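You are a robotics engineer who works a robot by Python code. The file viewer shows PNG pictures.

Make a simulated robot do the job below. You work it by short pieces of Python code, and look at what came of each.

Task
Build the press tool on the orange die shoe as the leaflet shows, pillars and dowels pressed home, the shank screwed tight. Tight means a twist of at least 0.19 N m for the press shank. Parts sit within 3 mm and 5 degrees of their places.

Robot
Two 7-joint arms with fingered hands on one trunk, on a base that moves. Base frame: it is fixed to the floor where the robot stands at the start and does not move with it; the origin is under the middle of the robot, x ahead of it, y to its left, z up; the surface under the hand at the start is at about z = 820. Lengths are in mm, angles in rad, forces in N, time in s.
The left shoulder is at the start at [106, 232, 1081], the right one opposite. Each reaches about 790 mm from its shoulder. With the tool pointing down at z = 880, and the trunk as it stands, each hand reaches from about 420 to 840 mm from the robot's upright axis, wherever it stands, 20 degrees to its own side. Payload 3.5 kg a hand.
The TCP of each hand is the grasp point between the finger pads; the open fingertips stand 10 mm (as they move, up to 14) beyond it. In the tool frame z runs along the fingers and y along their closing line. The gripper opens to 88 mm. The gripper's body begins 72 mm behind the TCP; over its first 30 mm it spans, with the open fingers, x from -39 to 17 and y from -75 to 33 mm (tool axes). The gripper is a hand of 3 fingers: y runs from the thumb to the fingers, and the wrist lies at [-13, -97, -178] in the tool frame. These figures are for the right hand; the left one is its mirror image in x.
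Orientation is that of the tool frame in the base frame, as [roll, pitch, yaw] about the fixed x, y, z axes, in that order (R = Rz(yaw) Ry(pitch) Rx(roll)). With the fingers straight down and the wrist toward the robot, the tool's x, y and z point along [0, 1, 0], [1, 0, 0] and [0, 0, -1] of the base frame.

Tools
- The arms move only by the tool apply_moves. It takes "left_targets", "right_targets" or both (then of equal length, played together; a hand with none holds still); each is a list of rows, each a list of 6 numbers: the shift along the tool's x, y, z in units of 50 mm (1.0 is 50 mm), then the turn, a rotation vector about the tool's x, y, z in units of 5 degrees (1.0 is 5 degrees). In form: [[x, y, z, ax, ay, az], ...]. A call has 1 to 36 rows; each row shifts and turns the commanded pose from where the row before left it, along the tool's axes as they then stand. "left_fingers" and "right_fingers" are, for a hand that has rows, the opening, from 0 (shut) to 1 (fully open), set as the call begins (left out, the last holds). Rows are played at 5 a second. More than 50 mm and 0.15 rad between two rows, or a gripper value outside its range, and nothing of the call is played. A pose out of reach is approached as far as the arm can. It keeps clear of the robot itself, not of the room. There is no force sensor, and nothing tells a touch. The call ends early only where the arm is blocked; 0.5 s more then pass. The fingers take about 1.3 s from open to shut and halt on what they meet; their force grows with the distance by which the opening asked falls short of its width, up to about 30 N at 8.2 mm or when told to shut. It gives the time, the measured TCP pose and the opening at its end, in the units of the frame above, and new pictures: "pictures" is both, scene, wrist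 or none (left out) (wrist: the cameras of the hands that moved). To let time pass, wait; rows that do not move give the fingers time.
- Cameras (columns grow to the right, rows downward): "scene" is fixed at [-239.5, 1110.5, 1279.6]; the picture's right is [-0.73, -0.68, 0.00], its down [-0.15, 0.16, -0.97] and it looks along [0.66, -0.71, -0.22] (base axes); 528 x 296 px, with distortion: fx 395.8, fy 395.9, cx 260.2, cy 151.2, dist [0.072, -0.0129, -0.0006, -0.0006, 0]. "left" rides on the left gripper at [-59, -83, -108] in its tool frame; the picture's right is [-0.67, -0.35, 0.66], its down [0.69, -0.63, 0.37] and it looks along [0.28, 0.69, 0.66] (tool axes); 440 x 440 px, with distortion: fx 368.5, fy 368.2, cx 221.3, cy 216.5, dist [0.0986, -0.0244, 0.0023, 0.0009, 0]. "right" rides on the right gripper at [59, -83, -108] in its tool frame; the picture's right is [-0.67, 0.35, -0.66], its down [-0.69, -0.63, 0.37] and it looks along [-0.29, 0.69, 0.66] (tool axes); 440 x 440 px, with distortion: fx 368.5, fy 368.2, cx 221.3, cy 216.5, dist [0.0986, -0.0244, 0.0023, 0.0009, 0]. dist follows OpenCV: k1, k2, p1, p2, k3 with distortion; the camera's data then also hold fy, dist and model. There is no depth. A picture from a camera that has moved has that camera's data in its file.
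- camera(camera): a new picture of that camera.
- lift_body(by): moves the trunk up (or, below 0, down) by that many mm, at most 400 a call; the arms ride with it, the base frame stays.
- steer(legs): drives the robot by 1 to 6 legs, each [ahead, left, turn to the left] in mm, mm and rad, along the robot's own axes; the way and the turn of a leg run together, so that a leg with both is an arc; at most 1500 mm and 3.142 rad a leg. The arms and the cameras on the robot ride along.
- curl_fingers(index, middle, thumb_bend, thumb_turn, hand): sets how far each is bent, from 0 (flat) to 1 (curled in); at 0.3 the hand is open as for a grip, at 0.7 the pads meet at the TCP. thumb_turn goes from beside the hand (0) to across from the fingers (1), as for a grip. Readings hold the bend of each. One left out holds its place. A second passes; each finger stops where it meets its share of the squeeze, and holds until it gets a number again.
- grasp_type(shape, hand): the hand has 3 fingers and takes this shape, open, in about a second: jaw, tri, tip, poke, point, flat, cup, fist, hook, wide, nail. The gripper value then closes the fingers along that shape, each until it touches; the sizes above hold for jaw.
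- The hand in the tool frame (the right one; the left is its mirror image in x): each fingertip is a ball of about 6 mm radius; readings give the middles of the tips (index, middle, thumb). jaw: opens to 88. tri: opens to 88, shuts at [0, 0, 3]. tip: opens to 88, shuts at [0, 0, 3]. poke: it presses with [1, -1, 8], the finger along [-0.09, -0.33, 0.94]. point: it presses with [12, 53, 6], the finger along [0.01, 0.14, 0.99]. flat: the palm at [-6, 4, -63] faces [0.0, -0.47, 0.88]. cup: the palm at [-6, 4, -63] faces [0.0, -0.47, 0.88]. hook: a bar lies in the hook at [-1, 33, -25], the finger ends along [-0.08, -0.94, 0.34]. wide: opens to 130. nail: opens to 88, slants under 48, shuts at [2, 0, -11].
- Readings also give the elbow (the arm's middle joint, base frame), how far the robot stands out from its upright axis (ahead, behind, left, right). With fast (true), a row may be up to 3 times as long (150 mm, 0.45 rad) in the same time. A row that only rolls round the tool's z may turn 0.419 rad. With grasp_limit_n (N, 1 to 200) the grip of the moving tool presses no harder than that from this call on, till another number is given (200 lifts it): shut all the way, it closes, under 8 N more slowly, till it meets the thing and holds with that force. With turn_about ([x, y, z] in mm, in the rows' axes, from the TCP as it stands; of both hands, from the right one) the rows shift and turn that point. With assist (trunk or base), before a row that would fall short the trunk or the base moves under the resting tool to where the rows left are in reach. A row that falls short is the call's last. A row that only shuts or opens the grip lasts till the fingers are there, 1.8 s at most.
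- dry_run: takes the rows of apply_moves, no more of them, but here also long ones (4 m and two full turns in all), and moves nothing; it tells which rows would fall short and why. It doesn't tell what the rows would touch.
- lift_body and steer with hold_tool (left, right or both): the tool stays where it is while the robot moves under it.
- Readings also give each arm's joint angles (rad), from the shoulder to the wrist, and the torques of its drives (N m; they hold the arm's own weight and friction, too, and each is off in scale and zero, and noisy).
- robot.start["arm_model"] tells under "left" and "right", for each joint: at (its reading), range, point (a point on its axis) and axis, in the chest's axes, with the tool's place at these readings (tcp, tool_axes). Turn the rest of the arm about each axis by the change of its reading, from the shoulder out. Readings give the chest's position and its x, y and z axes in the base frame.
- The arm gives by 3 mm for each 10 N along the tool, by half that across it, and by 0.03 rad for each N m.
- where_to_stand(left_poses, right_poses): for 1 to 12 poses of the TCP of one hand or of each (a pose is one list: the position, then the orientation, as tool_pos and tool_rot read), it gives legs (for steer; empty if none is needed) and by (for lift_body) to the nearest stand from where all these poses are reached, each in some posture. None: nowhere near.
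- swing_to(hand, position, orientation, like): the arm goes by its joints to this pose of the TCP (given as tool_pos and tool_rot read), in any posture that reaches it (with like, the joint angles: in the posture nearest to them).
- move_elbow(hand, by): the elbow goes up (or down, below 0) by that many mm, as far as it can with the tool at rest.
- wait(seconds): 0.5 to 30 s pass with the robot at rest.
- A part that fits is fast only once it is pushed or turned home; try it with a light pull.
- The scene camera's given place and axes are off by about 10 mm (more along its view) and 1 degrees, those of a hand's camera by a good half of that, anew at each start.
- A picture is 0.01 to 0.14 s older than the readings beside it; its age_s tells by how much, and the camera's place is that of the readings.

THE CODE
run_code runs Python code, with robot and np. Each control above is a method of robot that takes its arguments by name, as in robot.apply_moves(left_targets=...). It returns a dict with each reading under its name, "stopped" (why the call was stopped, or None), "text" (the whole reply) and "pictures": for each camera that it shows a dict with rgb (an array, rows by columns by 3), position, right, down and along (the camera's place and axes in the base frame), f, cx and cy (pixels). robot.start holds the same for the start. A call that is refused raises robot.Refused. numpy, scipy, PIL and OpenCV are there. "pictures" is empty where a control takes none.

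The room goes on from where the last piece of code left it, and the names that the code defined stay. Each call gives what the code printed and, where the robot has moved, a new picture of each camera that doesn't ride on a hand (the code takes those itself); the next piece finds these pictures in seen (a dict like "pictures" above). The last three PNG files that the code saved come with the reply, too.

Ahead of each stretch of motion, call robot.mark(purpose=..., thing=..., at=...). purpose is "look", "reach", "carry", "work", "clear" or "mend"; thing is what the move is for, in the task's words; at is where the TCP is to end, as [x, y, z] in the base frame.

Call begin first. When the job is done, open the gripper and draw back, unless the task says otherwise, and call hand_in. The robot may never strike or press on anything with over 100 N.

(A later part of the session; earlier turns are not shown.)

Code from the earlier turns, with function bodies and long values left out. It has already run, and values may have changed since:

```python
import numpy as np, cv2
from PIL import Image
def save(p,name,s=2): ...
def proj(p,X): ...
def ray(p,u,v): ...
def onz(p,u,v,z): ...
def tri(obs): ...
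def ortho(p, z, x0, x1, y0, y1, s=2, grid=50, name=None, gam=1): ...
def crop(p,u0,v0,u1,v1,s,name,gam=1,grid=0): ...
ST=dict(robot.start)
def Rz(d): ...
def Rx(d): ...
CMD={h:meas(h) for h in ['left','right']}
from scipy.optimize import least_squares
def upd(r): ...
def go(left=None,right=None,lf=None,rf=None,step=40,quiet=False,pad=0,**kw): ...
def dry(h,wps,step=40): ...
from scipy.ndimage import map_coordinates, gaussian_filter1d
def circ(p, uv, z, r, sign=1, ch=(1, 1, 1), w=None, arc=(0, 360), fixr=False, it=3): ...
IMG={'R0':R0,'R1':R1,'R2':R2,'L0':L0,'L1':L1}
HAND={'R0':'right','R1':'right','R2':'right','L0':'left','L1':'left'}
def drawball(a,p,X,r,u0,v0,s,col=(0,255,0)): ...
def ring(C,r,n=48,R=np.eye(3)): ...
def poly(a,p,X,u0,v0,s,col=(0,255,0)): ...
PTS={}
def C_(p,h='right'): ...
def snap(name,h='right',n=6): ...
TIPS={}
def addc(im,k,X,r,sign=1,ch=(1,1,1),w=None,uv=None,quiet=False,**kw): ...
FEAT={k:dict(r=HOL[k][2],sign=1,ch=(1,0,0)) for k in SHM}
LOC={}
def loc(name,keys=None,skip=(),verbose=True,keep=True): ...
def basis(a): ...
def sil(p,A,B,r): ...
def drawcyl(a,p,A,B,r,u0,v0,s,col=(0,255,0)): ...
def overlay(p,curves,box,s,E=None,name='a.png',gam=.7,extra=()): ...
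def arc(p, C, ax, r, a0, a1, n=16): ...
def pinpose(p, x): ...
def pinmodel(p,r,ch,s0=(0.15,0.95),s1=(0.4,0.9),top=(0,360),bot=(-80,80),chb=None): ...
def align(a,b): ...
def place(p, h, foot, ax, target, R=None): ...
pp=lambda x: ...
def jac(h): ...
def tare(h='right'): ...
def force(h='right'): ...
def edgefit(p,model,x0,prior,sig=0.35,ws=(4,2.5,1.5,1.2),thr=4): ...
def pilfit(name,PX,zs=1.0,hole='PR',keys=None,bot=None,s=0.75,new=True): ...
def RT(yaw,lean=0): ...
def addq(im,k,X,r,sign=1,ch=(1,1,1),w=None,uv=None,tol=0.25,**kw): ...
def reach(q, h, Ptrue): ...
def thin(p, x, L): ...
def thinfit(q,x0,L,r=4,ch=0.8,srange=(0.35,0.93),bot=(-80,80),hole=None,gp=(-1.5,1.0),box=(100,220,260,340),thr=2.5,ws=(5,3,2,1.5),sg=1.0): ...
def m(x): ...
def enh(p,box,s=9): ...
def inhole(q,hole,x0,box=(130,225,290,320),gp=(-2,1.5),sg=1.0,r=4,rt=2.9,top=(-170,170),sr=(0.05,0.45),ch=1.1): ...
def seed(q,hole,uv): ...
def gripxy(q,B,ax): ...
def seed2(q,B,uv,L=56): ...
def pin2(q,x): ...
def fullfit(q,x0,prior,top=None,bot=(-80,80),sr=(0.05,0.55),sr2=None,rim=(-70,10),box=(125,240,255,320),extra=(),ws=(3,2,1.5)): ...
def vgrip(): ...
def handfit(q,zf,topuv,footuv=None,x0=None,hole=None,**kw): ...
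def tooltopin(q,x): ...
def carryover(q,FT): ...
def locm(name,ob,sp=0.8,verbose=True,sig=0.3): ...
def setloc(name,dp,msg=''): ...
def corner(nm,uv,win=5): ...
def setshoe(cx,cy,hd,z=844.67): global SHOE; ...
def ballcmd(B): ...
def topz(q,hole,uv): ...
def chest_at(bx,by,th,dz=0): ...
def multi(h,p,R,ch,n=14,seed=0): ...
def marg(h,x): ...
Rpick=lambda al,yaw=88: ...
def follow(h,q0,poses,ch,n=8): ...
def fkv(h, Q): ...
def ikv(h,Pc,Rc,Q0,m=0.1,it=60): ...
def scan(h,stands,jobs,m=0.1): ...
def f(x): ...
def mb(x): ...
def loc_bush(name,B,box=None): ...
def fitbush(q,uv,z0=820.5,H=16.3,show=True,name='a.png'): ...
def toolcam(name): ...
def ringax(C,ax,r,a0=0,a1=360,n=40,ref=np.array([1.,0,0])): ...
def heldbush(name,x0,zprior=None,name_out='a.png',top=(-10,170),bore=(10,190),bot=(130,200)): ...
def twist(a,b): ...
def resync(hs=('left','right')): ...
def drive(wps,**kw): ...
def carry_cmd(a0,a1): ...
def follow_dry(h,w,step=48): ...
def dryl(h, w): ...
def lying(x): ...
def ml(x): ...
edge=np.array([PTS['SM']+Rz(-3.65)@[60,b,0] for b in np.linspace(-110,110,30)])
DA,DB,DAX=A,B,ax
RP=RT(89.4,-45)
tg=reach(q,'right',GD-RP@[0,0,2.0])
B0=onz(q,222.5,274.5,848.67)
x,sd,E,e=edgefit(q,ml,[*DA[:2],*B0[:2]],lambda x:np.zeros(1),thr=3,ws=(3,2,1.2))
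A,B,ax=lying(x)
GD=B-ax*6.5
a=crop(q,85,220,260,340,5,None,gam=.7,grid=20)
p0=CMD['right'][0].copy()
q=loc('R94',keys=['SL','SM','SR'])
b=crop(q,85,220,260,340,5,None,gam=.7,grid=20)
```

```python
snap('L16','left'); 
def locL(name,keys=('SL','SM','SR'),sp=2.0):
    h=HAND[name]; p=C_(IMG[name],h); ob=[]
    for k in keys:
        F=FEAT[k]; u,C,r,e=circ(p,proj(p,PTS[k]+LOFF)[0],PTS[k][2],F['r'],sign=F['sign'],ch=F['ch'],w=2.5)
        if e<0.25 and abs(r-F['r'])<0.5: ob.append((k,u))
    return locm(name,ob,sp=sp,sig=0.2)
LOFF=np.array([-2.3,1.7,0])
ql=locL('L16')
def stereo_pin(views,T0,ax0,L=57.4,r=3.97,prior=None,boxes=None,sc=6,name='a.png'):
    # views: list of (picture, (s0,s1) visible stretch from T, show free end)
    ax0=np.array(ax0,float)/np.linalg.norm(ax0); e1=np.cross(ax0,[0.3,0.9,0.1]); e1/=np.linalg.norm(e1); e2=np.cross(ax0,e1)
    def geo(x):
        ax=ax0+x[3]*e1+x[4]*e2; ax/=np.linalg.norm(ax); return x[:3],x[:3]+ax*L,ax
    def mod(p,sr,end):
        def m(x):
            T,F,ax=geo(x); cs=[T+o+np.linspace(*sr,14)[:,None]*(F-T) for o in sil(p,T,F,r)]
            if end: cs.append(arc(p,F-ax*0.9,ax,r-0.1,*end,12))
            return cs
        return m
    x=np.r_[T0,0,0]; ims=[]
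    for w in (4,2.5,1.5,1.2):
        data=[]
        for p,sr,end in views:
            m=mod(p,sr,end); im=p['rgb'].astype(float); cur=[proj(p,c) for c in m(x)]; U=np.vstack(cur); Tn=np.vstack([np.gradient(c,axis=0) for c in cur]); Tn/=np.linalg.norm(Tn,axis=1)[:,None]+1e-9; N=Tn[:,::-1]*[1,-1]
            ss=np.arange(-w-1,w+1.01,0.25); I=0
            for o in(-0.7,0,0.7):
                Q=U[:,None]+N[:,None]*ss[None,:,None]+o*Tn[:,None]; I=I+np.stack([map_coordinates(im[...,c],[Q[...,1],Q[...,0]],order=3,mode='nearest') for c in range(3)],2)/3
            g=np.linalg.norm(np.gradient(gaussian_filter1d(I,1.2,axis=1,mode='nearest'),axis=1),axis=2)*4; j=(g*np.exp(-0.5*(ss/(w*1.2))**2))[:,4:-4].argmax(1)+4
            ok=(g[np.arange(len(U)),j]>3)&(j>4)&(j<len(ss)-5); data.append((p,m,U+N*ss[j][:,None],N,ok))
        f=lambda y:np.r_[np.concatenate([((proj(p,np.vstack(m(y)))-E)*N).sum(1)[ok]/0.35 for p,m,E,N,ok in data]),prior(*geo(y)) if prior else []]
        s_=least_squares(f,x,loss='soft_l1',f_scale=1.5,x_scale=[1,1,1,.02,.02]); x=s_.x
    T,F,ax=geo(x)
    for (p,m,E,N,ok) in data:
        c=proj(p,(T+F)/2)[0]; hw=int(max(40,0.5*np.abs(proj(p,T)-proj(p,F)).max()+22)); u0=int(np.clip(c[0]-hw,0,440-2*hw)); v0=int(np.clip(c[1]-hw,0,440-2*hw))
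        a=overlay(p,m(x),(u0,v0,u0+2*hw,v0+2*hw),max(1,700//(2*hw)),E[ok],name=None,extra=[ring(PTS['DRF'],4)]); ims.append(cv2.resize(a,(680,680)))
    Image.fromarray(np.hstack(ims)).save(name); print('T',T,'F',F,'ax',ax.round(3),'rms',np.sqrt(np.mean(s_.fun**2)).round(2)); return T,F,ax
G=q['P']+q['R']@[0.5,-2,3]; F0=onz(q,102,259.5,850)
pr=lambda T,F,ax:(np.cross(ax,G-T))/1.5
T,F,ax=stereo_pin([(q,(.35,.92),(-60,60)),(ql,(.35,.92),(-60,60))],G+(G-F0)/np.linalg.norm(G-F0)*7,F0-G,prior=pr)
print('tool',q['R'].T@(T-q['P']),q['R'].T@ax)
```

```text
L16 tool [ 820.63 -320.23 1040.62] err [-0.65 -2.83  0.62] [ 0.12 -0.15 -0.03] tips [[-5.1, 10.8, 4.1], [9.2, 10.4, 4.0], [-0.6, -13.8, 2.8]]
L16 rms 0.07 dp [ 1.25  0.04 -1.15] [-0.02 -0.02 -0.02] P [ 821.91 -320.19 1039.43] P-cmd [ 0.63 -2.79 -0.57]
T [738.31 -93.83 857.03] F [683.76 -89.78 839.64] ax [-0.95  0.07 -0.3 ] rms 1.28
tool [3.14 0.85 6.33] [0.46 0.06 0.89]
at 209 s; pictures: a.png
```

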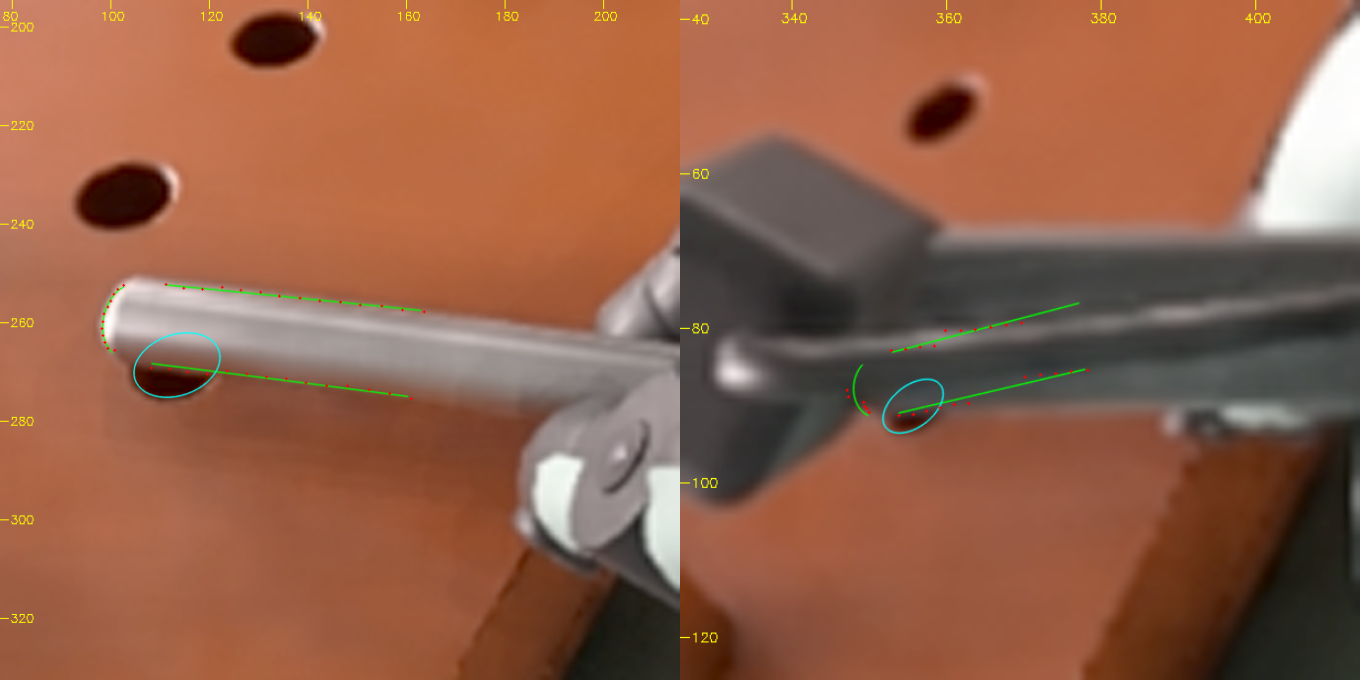

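```python
def footfrom(q,uv,G,d):
    r_=ray(q,*uv); c=q['position']-G; b=c@r_; D=b*b-c@c+d*d
    return [q['position']+(-b+s*np.sqrt(max(D,0)))*r_ for s in (-1,1)]
for nm,uv in [('R93',(95.3,254.3)),('R94',(101.7,259.5))]:
    p=loc(nm,keys=['SL','SM','SR'],verbose=False); t=TIPS[nm]; Gt=np.array([0.5,(t[0][1]+t[2][1])/2,2.2]); G=p['P']+p['R']@Gt
    for F in footfrom(p,uv,G,50.9): print(nm,'G',G,'F',F,'tool ax',p['R'].T@(F-G)/50.9)
    print('on shoe',onz(p,*uv,848.67))
```

```text
R93 G [744.6  -97.89 849.06] F [ 719.16 -125.27  883.61] tool ax [ 0.83 -0.54 -0.14]
R93 G [744.6  -97.89 849.06] F [ 693.83 -101.49  849.63] tool ax [ 0.71 -0.08  0.69]
on shoe [ 693.12 -100.82  848.67]
R94 G [743.06 -96.99 858.07] F [ 721.22 -126.71  893.15] tool ax [ 0.79 -0.59 -0.19]
R94 G [743.06 -96.99 858.07] F [692.47 -99.07 852.86] tool ax [ 0.63 -0.05  0.77]
on shoe [689.48 -96.2  848.67]
at 209 s; pictures: none, as the robot has not moved
```

```python
for yaw in (235,242,250):
  for ln in (20,33,45):
    print(yaw,ln,dryl('right',[([770,-75,945],RT(160,-5)),([715,-85,925],RT(yaw,ln)),([695,-96.5,888],RT(yaw,ln))]).split('\n')[0][:200])
```

```text
235 20 right hand would fall short: row 2, 3 (row 2: joint 7 at its end (1 is at the shoulder); short by 4.0 mm and 0.07 rad; another posture of the arm reaches the last pose; with assist the robot looks for
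235 33 every row is in reach
235 45 every row is in reach
242 20 right hand would fall short: row 2, 3 (row 2: joint 7 at its end (1 is at the shoulder); short by 8.0 mm and 0.227 rad; another posture of the arm reaches the last pose; with assist the robot looks fo
242 33 every row is in reach
242 45 every row is in reach
250 20 right hand would fall short: row 2, 3 (row 2: joint 7 at its end (1 is at the shoulder); short by 13.0 mm and 0.367 rad; another posture of the arm reaches the last pose; with assist the robot looks f
250 33 every row is in reach
250 45 every row is in reach
at 209 s; pictures: scene
```

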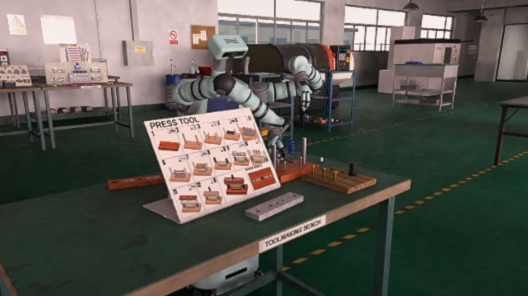

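```python
w=[([785,-88,925],RT(100,-15),35),([790,-65,955],RT(140,32),35),([745,-78,940],RT(195,35),35),([700,-94,912],RT(240,35),25)]
print(follow_dry('right',w))
t=dry('right',w)
if t.startswith('every'):
    robot.mark(purpose='carry',thing='dowel (far right)',at=[695,-96,893])
    go(right=w,pad=0)
    snap('R95'); q=loc('R95',keys=['SL','SM','SR']); save(q,'a.png',2)
    snap('L17','left'); ql=locL('L17'); save(ql,'b.png',2)
```

```text
(29, 'every row is in reach\nright fingertips at the last pose, as now bent (base frame): [[694.0, -98.0, 910.0], [717.0, -101.0, 955.0], [703.0, -84.0, 912.0]]')
right t 215.6 pos [696.8 -93.3 913.1] err [-3.2  0.7  1.1] deg [ 0.13  0.46 -0.11] w 0.0 q [ 2.21  0.74 -2.01  1.65 -2.27  0.56 -2.77]
["right joints allow a turn about the tool's z of: [0.524, 0.0]"]
R95 tool [696.95 -92.94 914.62] err [-3.05  1.06  2.62] [ 0.23  0.46 -0.17] tips [[3.3, 0.8, 3.0], [-7.8, -3.1, -42.9], [-0.1, -5.8, 1.2]]
R95 loc [] rms None dp [0. 0. 0.] [0. 0. 0.] P [696.95 -92.94 914.62] P-cmd [-3.05  1.06  2.62] [ 0.23  0.46 -0.17]
L17 tool [ 820.89 -319.94 1040.75] err [-0.39 -2.54  0.75] [ 0.12 -0.13 -0.03] tips [[-5.1, 10.8, 4.1], [9.2, 10.4, 4.0], [-0.6, -13.8, 2.8]]
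L17 rms 0.10 dp [ 0.95  0.29 -1.21] [-0.03 -0.02 -0.03] P [ 821.87 -319.65 1039.52] P-cmd [ 0.59 -2.25 -0.48]
at 216 s; pictures: scene, a.png, b.png
```

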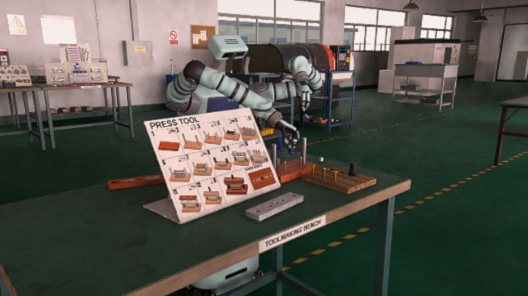

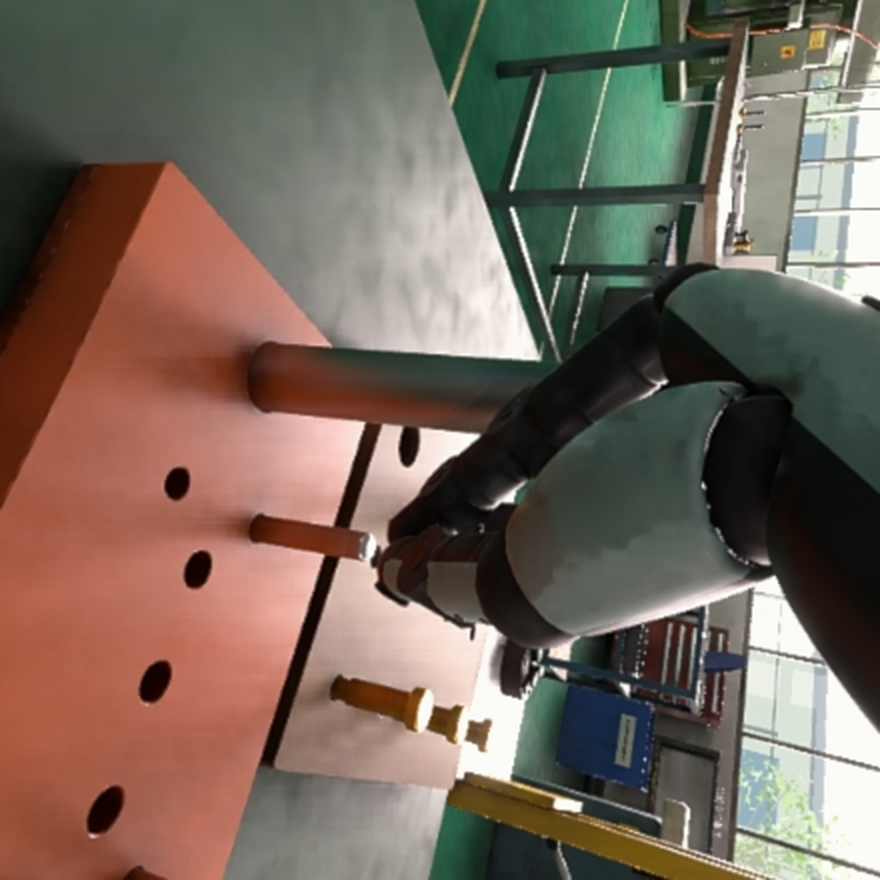

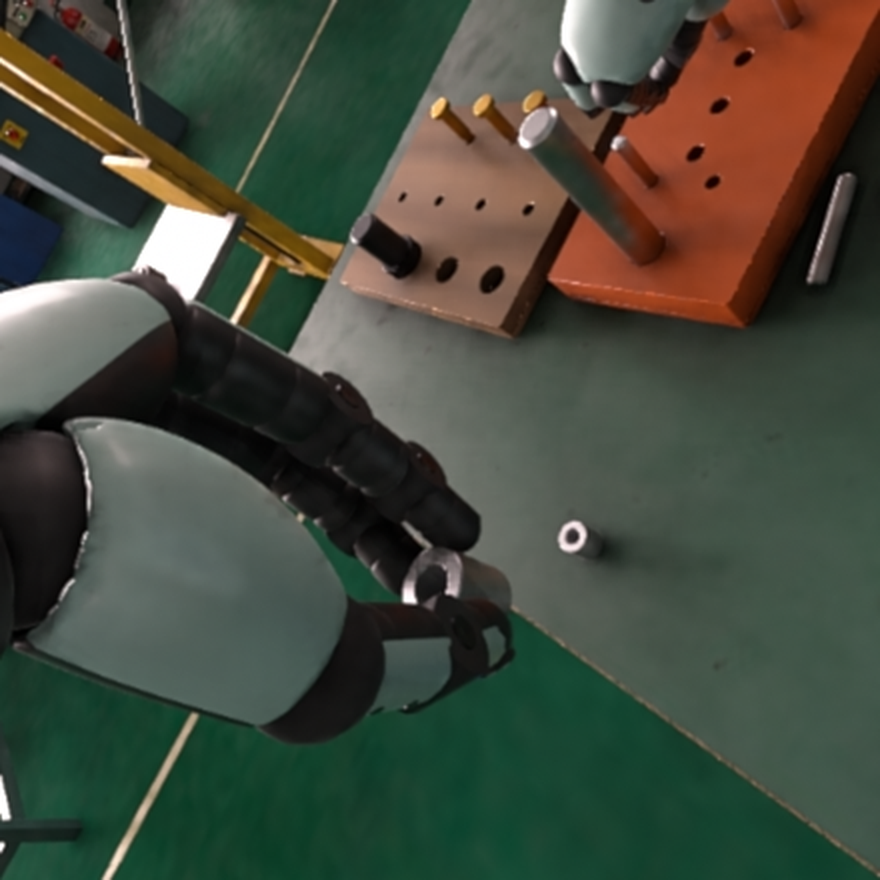

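```python
def fitlying(q,uvA,uvB,z,box,s=7,name='a.png',extra=(),sr=(.12,.88)):
    def geo(x):
        A=np.array([x[0],x[1],z]); B=np.array([x[2],x[3],z]); return A,B,(B-A)/np.linalg.norm(B-A)
    def ml(x):
        A,B,ax=geo(x); cs=[A+o+np.linspace(*sr,16)[:,None]*(B-A) for o in sil(q,A,B,3.97)]
        for E_,d in ((A,-ax),(B,ax)):
            cs.append(arc(q,E_,d,3.0,100,260,12) if (q['position']-E_)@d>0 else arc(q,E_-d*1.0,-d,4,-50,50,10))
        return cs
    x,sd,E,e=edgefit(q,ml,[*onz(q,*uvA,z)[:2],*onz(q,*uvB,z)[:2]],lambda x:np.r_[(np.hypot(x[2]-x[0],x[3]-x[1])-57.4)/0.3],thr=3,ws=(2.5,1.5,1.2)); A,B,ax=geo(x)
    print(A,B,round(np.linalg.norm(B-A),1),round(np.degrees(np.arctan2(ax[1],ax[0])),1),sd.round(2),round(e,2)); overlay(q,ml(x),box,s,E,name=name,extra=extra); return A,B,ax
A,B,ax=fitlying(ql,(408.5,139),(423.5,90),824.5,(340,40,440,170),extra=[edge,edge-[0,0,24]])
print('dist to shoe face',[(Rz(3.65)@(P-PTS['SM']))[0]-60 for P in (A,B)],'G1',PTS['G1'],proj(ql,PTS['G1']))
for nm in ['R91']:
    ortho(LOC[nm],828.2,730,860,-190,-60,5,10,'b.png',.7)
```

```text
[ 757.07 -140.06  824.5 ] [750.45 -84.08 824.5 ] 56.4 96.7 [0.14 0.21 0.14 0.13] 0.15
dist to shoe face [np.float64(23.6184262261456), np.float64(13.45233214083656)] G1 [779.64 -97.39 828.21] [[452.14  96.49]]
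at 216 s; pictures: a.png, b.png
```

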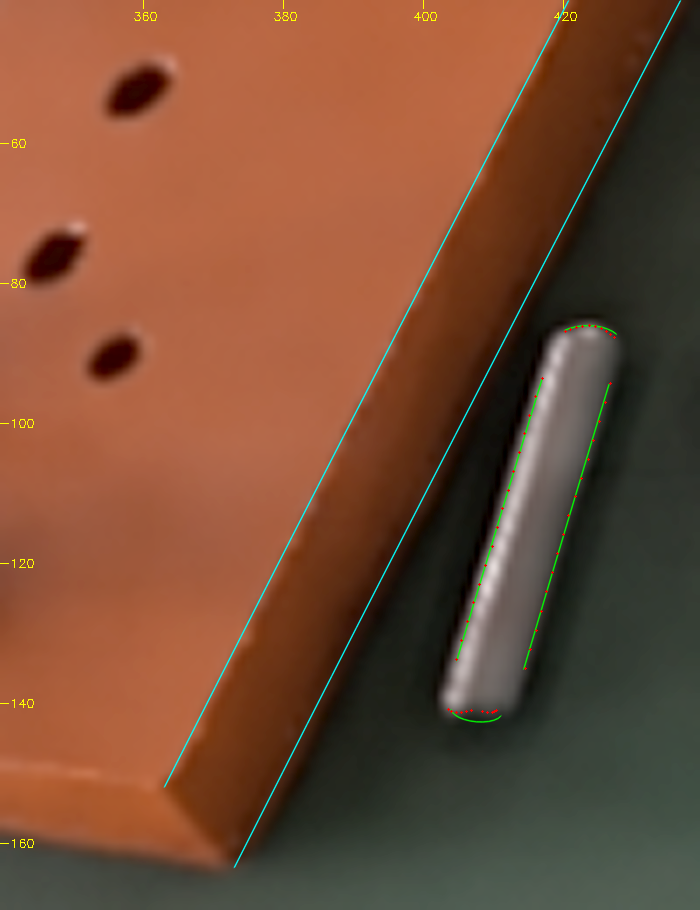

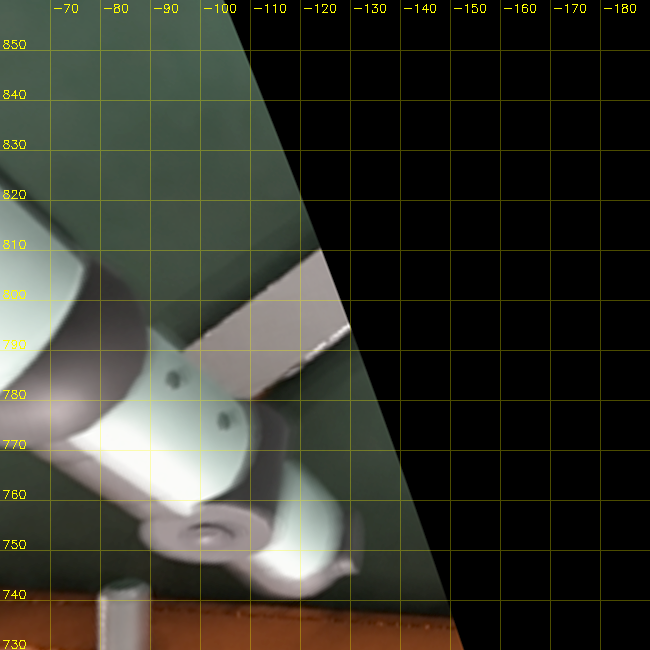

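```python
robot.mark(purpose='mend',thing='dowel (dropped beside the shoe)',at=[754,-112,829])
w=[([745,-75,935],RT(200,22),30),([775,-85,925],RT(140,4),35),([760,-108,880],RT(96.7,0),30)]
print(follow_dry('right',w+[([754,-112,829],RT(96.7,0))]))
go(right=w,pad=0,grasp_limit_n=200)
upd(robot.grasp_type(shape='nail',hand='right'))
snap('R96'); q=loc('R96',keys=['SL','SM','SR','G1']); save(q,'a.png',2); print(ST['right_bend'],proj(q,[A,B]))
```

```text
(23, 'every row is in reach\nright fingertips at the last pose, as now bent (base frame): [[749.0, -109.0, 827.0], [761.0, -113.0, 873.0], [753.0, -117.0, 828.0]]')
right t 220.3 pos [ 758.1 -108.3  881.5] err [-1.9 -0.3  1.5] deg [ 0.21 -0.03 -0.48] w 0.0 q [ 2.22  0.23 -2.02  1.07 -1.93  1.97 -1.36]
["right joints allow a turn about the tool's z of: [0.349, -2.094]"]
R96 tool [ 758.76 -108.17  882.26] err [-1.24 -0.17  2.26] [ 0.2   0.07 -0.15] tips [[-0.4, 44.4, 4.6], [-8.3, -3.3, -39.8], [-2.6, -43.6, 3.2]]
R96 loc ['SL', 'SM', 'SR', 'G1'] rms 0.07 dp [-1.72  1.7  -1.17] [0.08 0.11 0.01] P [ 756.81 -106.3   881.14] P-cmd [-3.19  1.7   1.14] [ 0.29  0.18 -0.14]
[0.34, 0.93, 0.33, 1.0] [[ 98.24 358.19]
 [157.99 265.73]]
at 221 s; pictures: scene, a.png
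```

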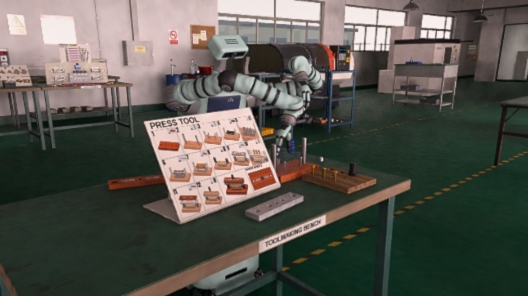

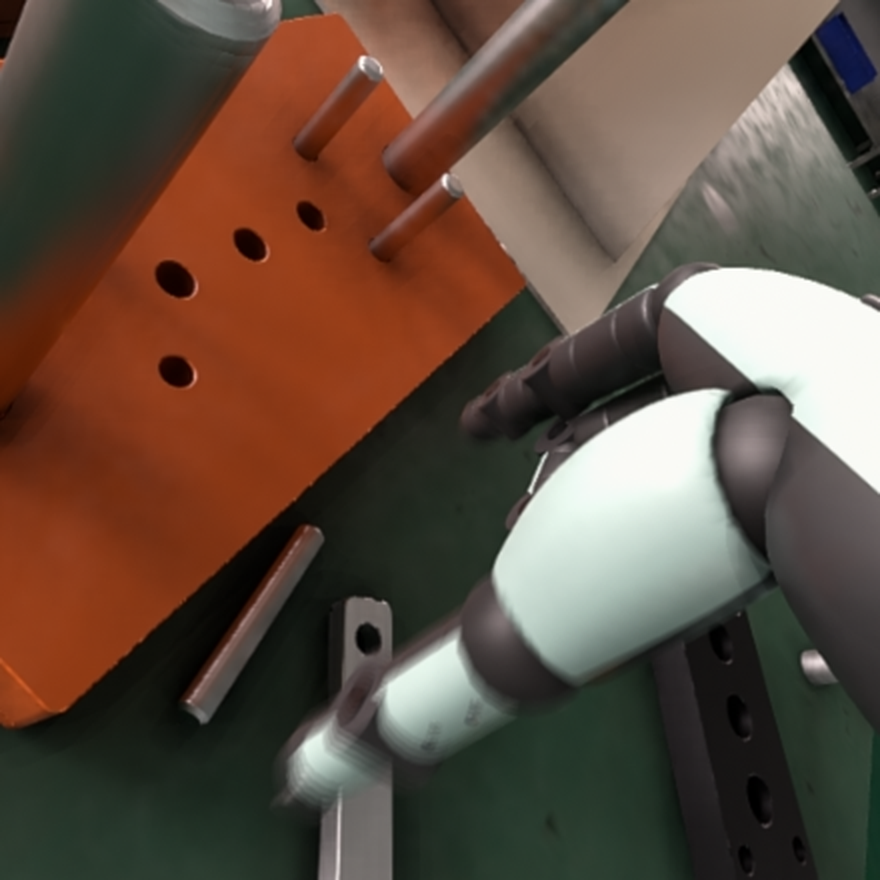

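```python
snap('R96'); q=loc('R96',keys=['SL','SM','SR','G1'])
A,B,ax=fitlying(q,(98,356),(156.5,267),824.5,(70,240,200,380),extra=[edge,edge-[0,0,24]])
print('dist to shoe face',[(Rz(3.65)@(P-PTS['SM']))[0]-60 for P in (A,B)],ST['right_fingertips'])
```

```text
R96 tool [ 758.76 -108.17  882.26] err [-1.24 -0.17  2.26] [ 0.2   0.07 -0.14] tips [[-0.4, 44.4, 4.6], [-8.3, -3.3, -39.8], [-2.6, -43.6, 3.2]]
R96 loc ['SL', 'SM', 'SR', 'G1'] rms 0.07 dp [-1.71  1.83 -1.31] [0.08 0.11 0.02] P [ 756.8  -106.18  880.99] P-cmd [-3.2   1.82  0.99] [ 0.28  0.18 -0.13]
[ 757.41 -139.4   824.5 ] [748.89 -84.61 824.5 ] 55.4 98.8 [0.11 0.07 0.1  0.1 ] 0.52
dist to shoe face [np.float64(23.915807380689913), np.float64(11.924752508553851)] [[-0.4, 44.4, 4.6], [-8.3, -3.3, -39.8], [-2.6, -43.6, 3.2]]
at 221 s; pictures: a.png
```

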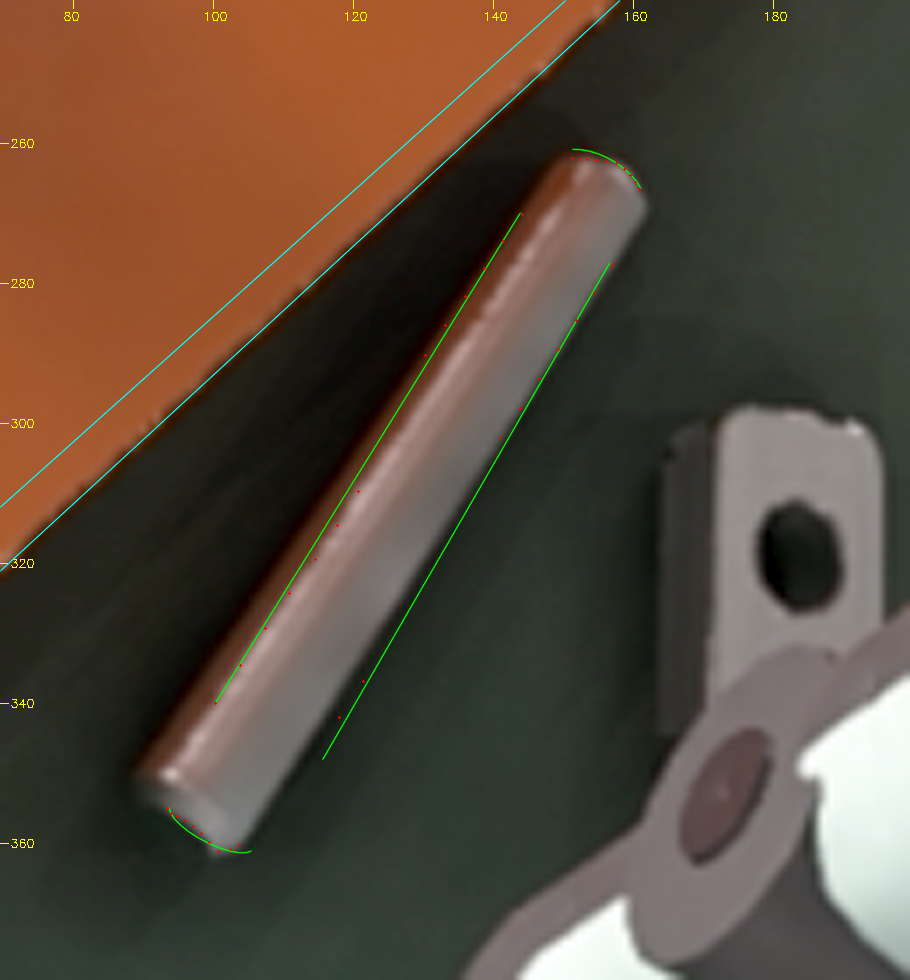

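```python
print(tri([(q,96.3,356.3),(ql,408.5,139.3)]),tri([(q,156.6,265.2),(ql,423.7,89.5)]))
A=onz(q,96.3,356.3,824.5); B=onz(q,156.6,265.2,824.5); ax=(B-A)/np.linalg.norm(B-A); yaw=np.degrees(np.arctan2(ax[1],ax[0])); print(A,B,np.linalg.norm(B-A),yaw)
M=(A+B)/2; R_=RT(yaw-0.0,0)
tg=reach(q,'right',np.r_[M[:2],831.5]-R_@[-0.5,0,0]); print(tg)
go(right=[(tg+[0,0,20],R_,18),(tg,R_,8)],rf=0.82,pad=1)
snap('R97'); q=loc('R97',keys=['SL','SM','SR','G1'])
print('A,B in tool',q['R'].T@(A-q['P']),q['R'].T@(B-q['P']))
a=crop(q,110,170,300,400,4,None,gam=.6,grid=20)
for t in TIPS['R97'][[0,2]]: drawball(a,q,q['P']+q['R']@t,6,110,170,4)
for o in sil(q,A,B,4): poly(a,q,np.array([A+o,B+o]),110,170,4,(0,255,255))
Image.fromarray(a).save('a.png')
```

```text
(array([ 756.45, -138.45,  822.95]), [array([ 1.9, -1.4]), array([-0.4,  1. ])]) (array([749.97, -83.89, 822.5 ]), [array([-0.9,  0.8]), array([ 0.1, -0.7])])
[ 755.77 -140.    824.5 ] [749.59 -84.51 824.5 ] 55.832500082900694 96.3624112081703
[ 755.39 -114.13  830.51]
right t 223.2 pos [ 753.5 -113.5  832.8] err [-1.89  0.63  2.29] deg [0.2  0.02 0.15] w 71.6 q [ 2.12  0.16 -2.03  1.   -1.95  1.91 -1.32]
["right joints allow a turn about the tool's z of: [0.349, -2.094]"]
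R97 tool [ 753.71 -112.24  833.89] err [-1.68  1.89  3.38] [ 0.25 -0.01  0.13] tips [[-0.3, 42.9, 3.2], [-8.3, -3.3, -39.8], [-0.3, -44.1, 1.7]]
R97 loc ['SL', 'SM'] rms 0.11 dp [-1.15  0.07 -0.4 ] [-0.11  0.04  0.03] P [ 752.42 -112.37  833.27] P-cmd [-2.97  1.76  2.76] [0.14 0.03 0.16]
A,B in tool [ -0.2  -27.86   8.7 ] [-0.35 27.98  8.84]
at 223 s; pictures: scene, a.png
```

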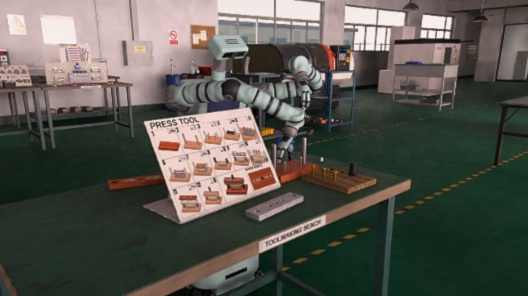

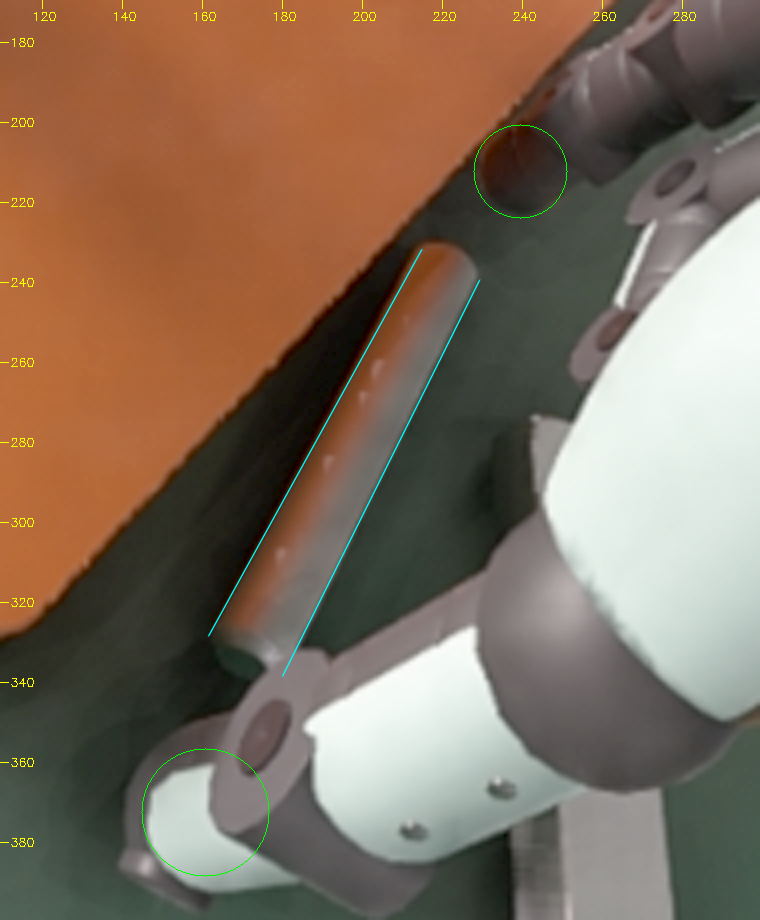

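```python
tare()
go(right=[(CMD['right'][0]+[0,0,-3.8],None,4)],pad=0,quiet=True); force()
go(right=[(CMD['right'][0],None)],rf=0.5,grasp_limit_n=5,pad=1); force()
snap('R98'); q=loc('R98',keys=['SL','SM','SR','G1'])
a=crop(q,110,170,300,400,4,None,gam=.6,grid=20)
for t in TIPS['R98'][[0,2]]: drawball(a,q,q['P']+q['R']@t,6,110,170,4)
for o in sil(q,A,B,4): poly(a,q,np.array([A+o,B+o]),110,170,4,(0,255,255))
Image.fromarray(a).save('a.png')
```

```text
["right joints allow a turn about the tool's z of: [0.349, -2.094]"]
force on thing ~ [ 0.  -0.1 -0.6] dtau [-0.26 -0.33  0.08  0.45 -0.06  0.03  0.07]
right t 226.0 pos [ 753.6 -113.4  828.8] err [-1.79  0.73  2.09] deg [0.2  0.02 0.15] w 43.2 q [ 2.11  0.16 -2.03  0.99 -1.95  1.91 -1.31]
["right joints allow a turn about the tool's z of: [0.349, -2.094]"]
force on thing ~ [0.2 0.6 0.1] dtau [ 0.13  0.47 -0.1   0.56 -0.07  0.05  0.08]
R98 tool [ 753.87 -113.13  830.1 ] err [-1.51  1.    3.38] [ 0.19 -0.12  0.16] tips [[0.8, 27.0, -10.1], [-7.3, -2.9, -40.4], [1.1, -27.9, -11.0]]
R98 loc ['SL', 'SM', 'SR'] rms 0.08 dp [-0.88  0.51 -0.38] [-0.11  0.04  0.07] P [ 752.8  -112.77  829.51] P-cmd [-2.59  1.36  2.79] [ 0.08 -0.08  0.24]
at 226 s; pictures: scene, a.png
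```

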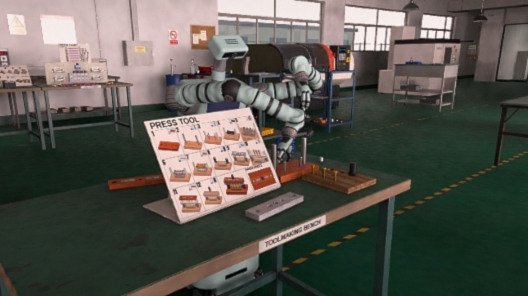

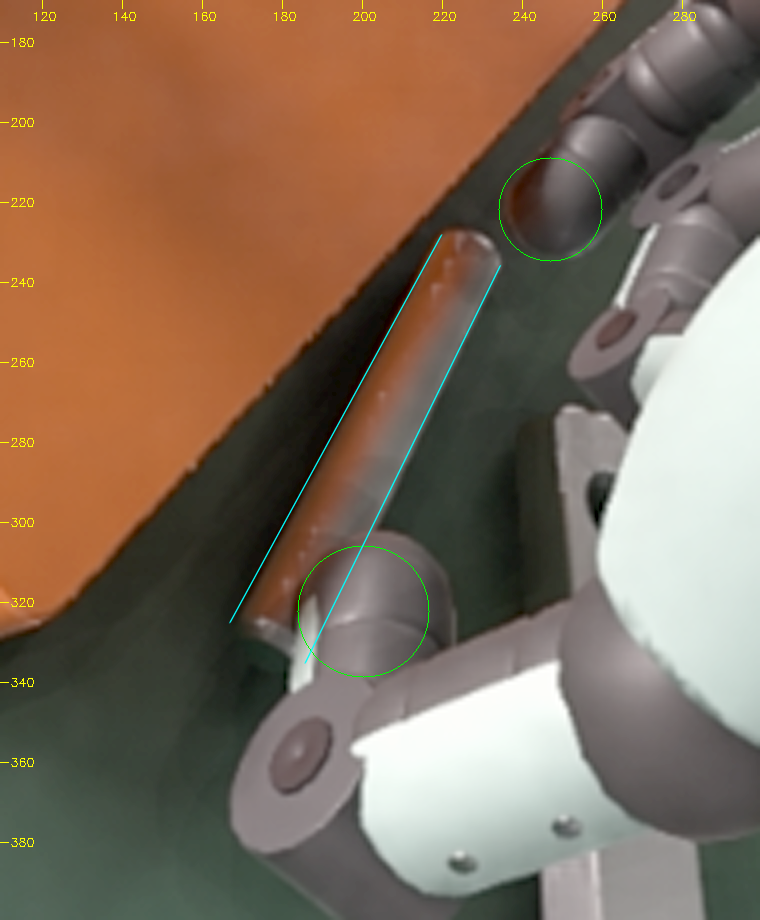

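```python
upd(robot.grasp_type(shape='tip',hand='right'))
go(right=[(CMD['right'][0]+[0.5,0,0],None)],rf=0.5,grasp_limit_n=5,pad=2); force()
snap('R99'); q=loc('R99',keys=['SL','SM','SR','G1'])
a=crop(q,110,170,300,400,4,None,gam=.6,grid=20)
for t in TIPS['R99'][[0,2]]: drawball(a,q,q['P']+q['R']@t,6,110,170,4)
for o in sil(q,A,B,4): poly(a,q,np.array([A+o,B+o]),110,170,4,(0,255,255))
Image.fromarray(a).save('a.png')
```

```text
right t 228.1 pos [ 753.8 -113.6  828.9] err [-2.09  0.53  2.19] deg [0.19 0.14 0.15] w 54.9 q [ 2.11  0.16 -2.03  0.99 -1.95  1.91 -1.31]
["right joints allow a turn about the tool's z of: [0.349, -2.094]"]
force on thing ~ [ 0.2  0.7 -2.7] dtau [-1.32  0.18 -0.23  1.13  0.12 -0.02  0.  ]
R99 tool [ 754.45 -112.81  829.89] err [-1.43  1.32  3.17] [ 0.31 -0.01  0.03] tips [[0.0, 32.6, 3.9], [-7.1, -2.6, -43.4], [-0.4, -33.7, 3.6]]
R99 loc ['SL', 'SM', 'SR'] rms 0.1 dp [-1.96  1.17 -0.11] [-0.14  0.06  0.02] P [ 752.33 -111.9   829.49] P-cmd [-3.56  2.23  2.77] [0.17 0.06 0.06]
at 228 s; pictures: scene, a.png
```

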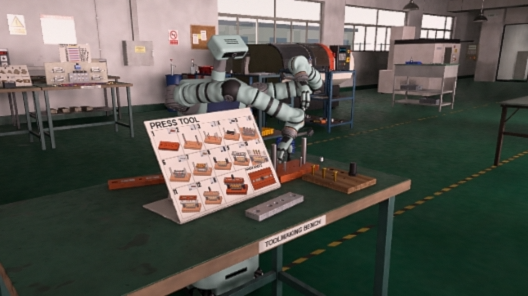

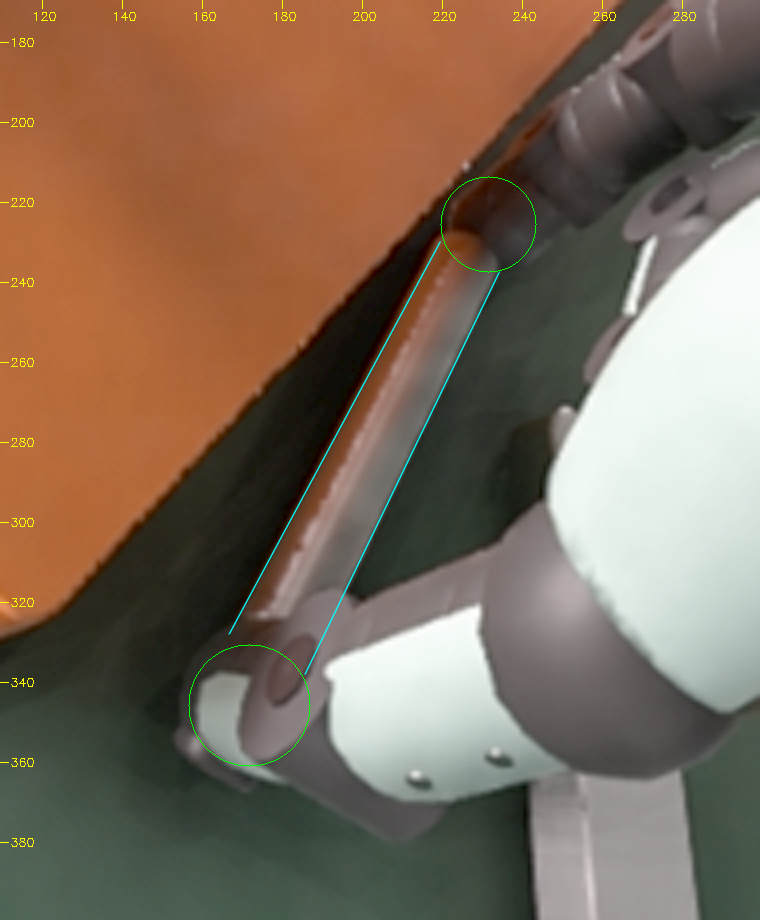

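```python
robot.mark(purpose='mend',thing='dowel (to free bench)',at=[800,-28,829])
p0=CMD['right'][0].copy()
go(right=[(p0+[2,0,7],None,7),(p0+[8,10,15],None,12),([800,-32,p0[2]+13],None,30),([803,-28,p0[2]+0.8],None,7)],pad=0); force()
snap('R100'); q=loc('R100',keys=['SL','SM','SR','G1']); crop(q,110,170,300,400,4,'a.png',gam=.6,grid=20)
```

```text
right t 230.4 pos [801.9 -27.  829.6] err [-1.1   1.    2.09] deg [ 0.27 -0.03 -0.43] w 54.4 q [ 2.15  0.49 -2.04  1.51 -2.    1.8  -1.06]
["right joints allow a turn about the tool's z of: [3.84, -2.269]"]
force on thing ~ [ 1.2 -1.5  0.1] dtau [-0.42 -0.95  0.82  0.88  0.08  0.14  0.02]
R100 tool [800.96 -28.08 829.8 ] err [-2.04 -0.08  2.29] [ 0.3  -0.05 -0.36] tips [[0.0, 32.6, 3.9], [-8.1, -2.8, -48.0], [0.6, -32.8, 3.0]]
R100 loc ['G1'] rms 0.01 dp [-1.54  1.64 -0.01] [0.06 0.06 0.03] P [799.25 -26.29 829.84] P-cmd [-3.75  1.71  2.33] [ 0.35  0.01 -0.34]
at 230 s; pictures: scene, a.png
```

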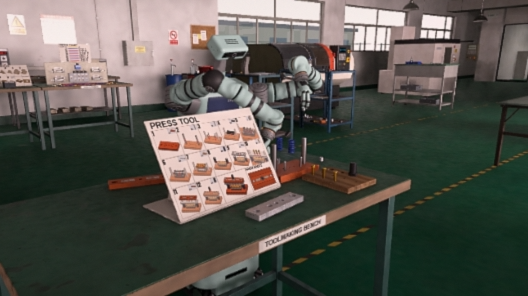

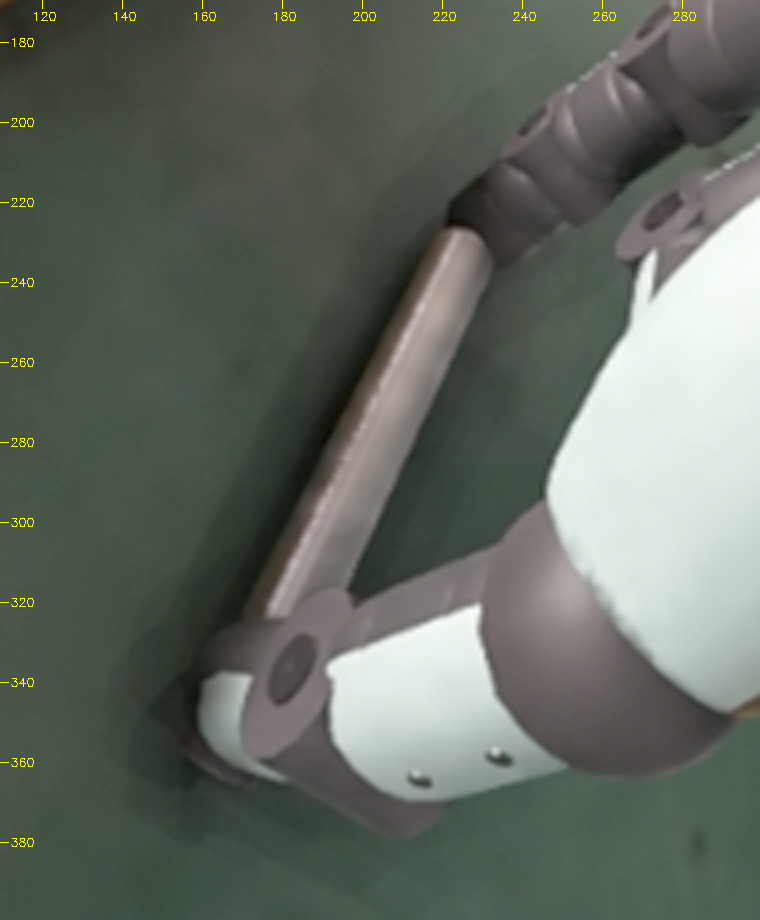

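```python
p0=CMD['right'][0].copy()
go(right=[(p0+[0,0,0.01],None),(p0+[0,0,0.02],None),(p0+[0,0,25],None,12),([806,-40,872],RT(186.4,12),20)],rf=0.8,pad=0)
upd(robot.grasp_type(shape='nail',hand='right'))
for yaw in (105,120,135):
  for ln in (-65,-78):
    print(yaw,ln,dryl('right',[([802,-38,815],RT(186.4,12)),([790,-50,890],RT(160,-30)),([695,-96,900],RT(yaw,ln)),([686,-101,870],RT(yaw,ln))]).split('\n')[0][:200])
snap('R101'); q=loc('R101',keys=['SL','SM','SR','G1']); save(q,'a.png',2)
```

```text
right t 235.2 pos [804.1 -38.7 873. ] err [-1.9  1.3  1. ] deg [ 0.43  0.02 -0.  ] w 71.7 q [ 2.3   0.81 -2.11  1.99 -2.36  1.08 -1.86]
["right joints allow a turn about the tool's z of: [5.76, -0.698]"]
105 -65 right hand would fall short: row 3, 4 (row 3: joint 5 at its end (1 is at the shoulder); short by 84.0 mm and 0.89 rad; another posture of the arm reaches the last pose; with assist the robot looks fo
105 -78 right hand would fall short: row 3, 4 (row 3: joint 5 at its end (1 is at the shoulder); short by 90.0 mm and 1.082 rad; another posture of the arm reaches the last pose; with assist the robot looks f
120 -65 right hand would fall short: row 3, 4 (row 3: joint 5 at its end (1 is at the shoulder); short by 81.0 mm and 0.716 rad; another posture of the arm reaches the last pose; with assist the robot looks f
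120 -78 right hand would fall short: row 3, 4 (row 3: joint 5 at its end (1 is at the shoulder); short by 87.0 mm and 0.89 rad; another posture of the arm reaches the last pose; with assist the robot looks fo
135 -65 right hand would fall short: row 3, 4 (row 3: joint 5 at its end (1 is at the shoulder); short by 74.0 mm and 0.524 rad; another posture of the arm reaches the last pose; with assist the robot looks f
135 -78 right hand would fall short: row 3, 4 (row 3: joint 5 at its end (1 is at the shoulder); short by 82.0 mm and 0.716 rad; another posture of the arm reaches the last pose; with assist the robot looks f
R101 tool [804.02 -37.31 873.32] err [-1.98  2.69  1.32] [ 0.37  0.01 -0.09] tips [[-0.1, 47.6, 1.7], [-7.0, -3.1, -39.9], [0.3, -50.2, 1.6]]
R101 loc ['SM', 'SR', 'G1'] rms 0.13 dp [-2.99 -0.3  -0.66] [-0.09 -0.16 -0.29] P [801.67 -37.27 872.26] P-cmd [-4.33  2.73  0.26] [ 0.28 -0.16 -0.38]
at 236 s; pictures: scene, a.png
```

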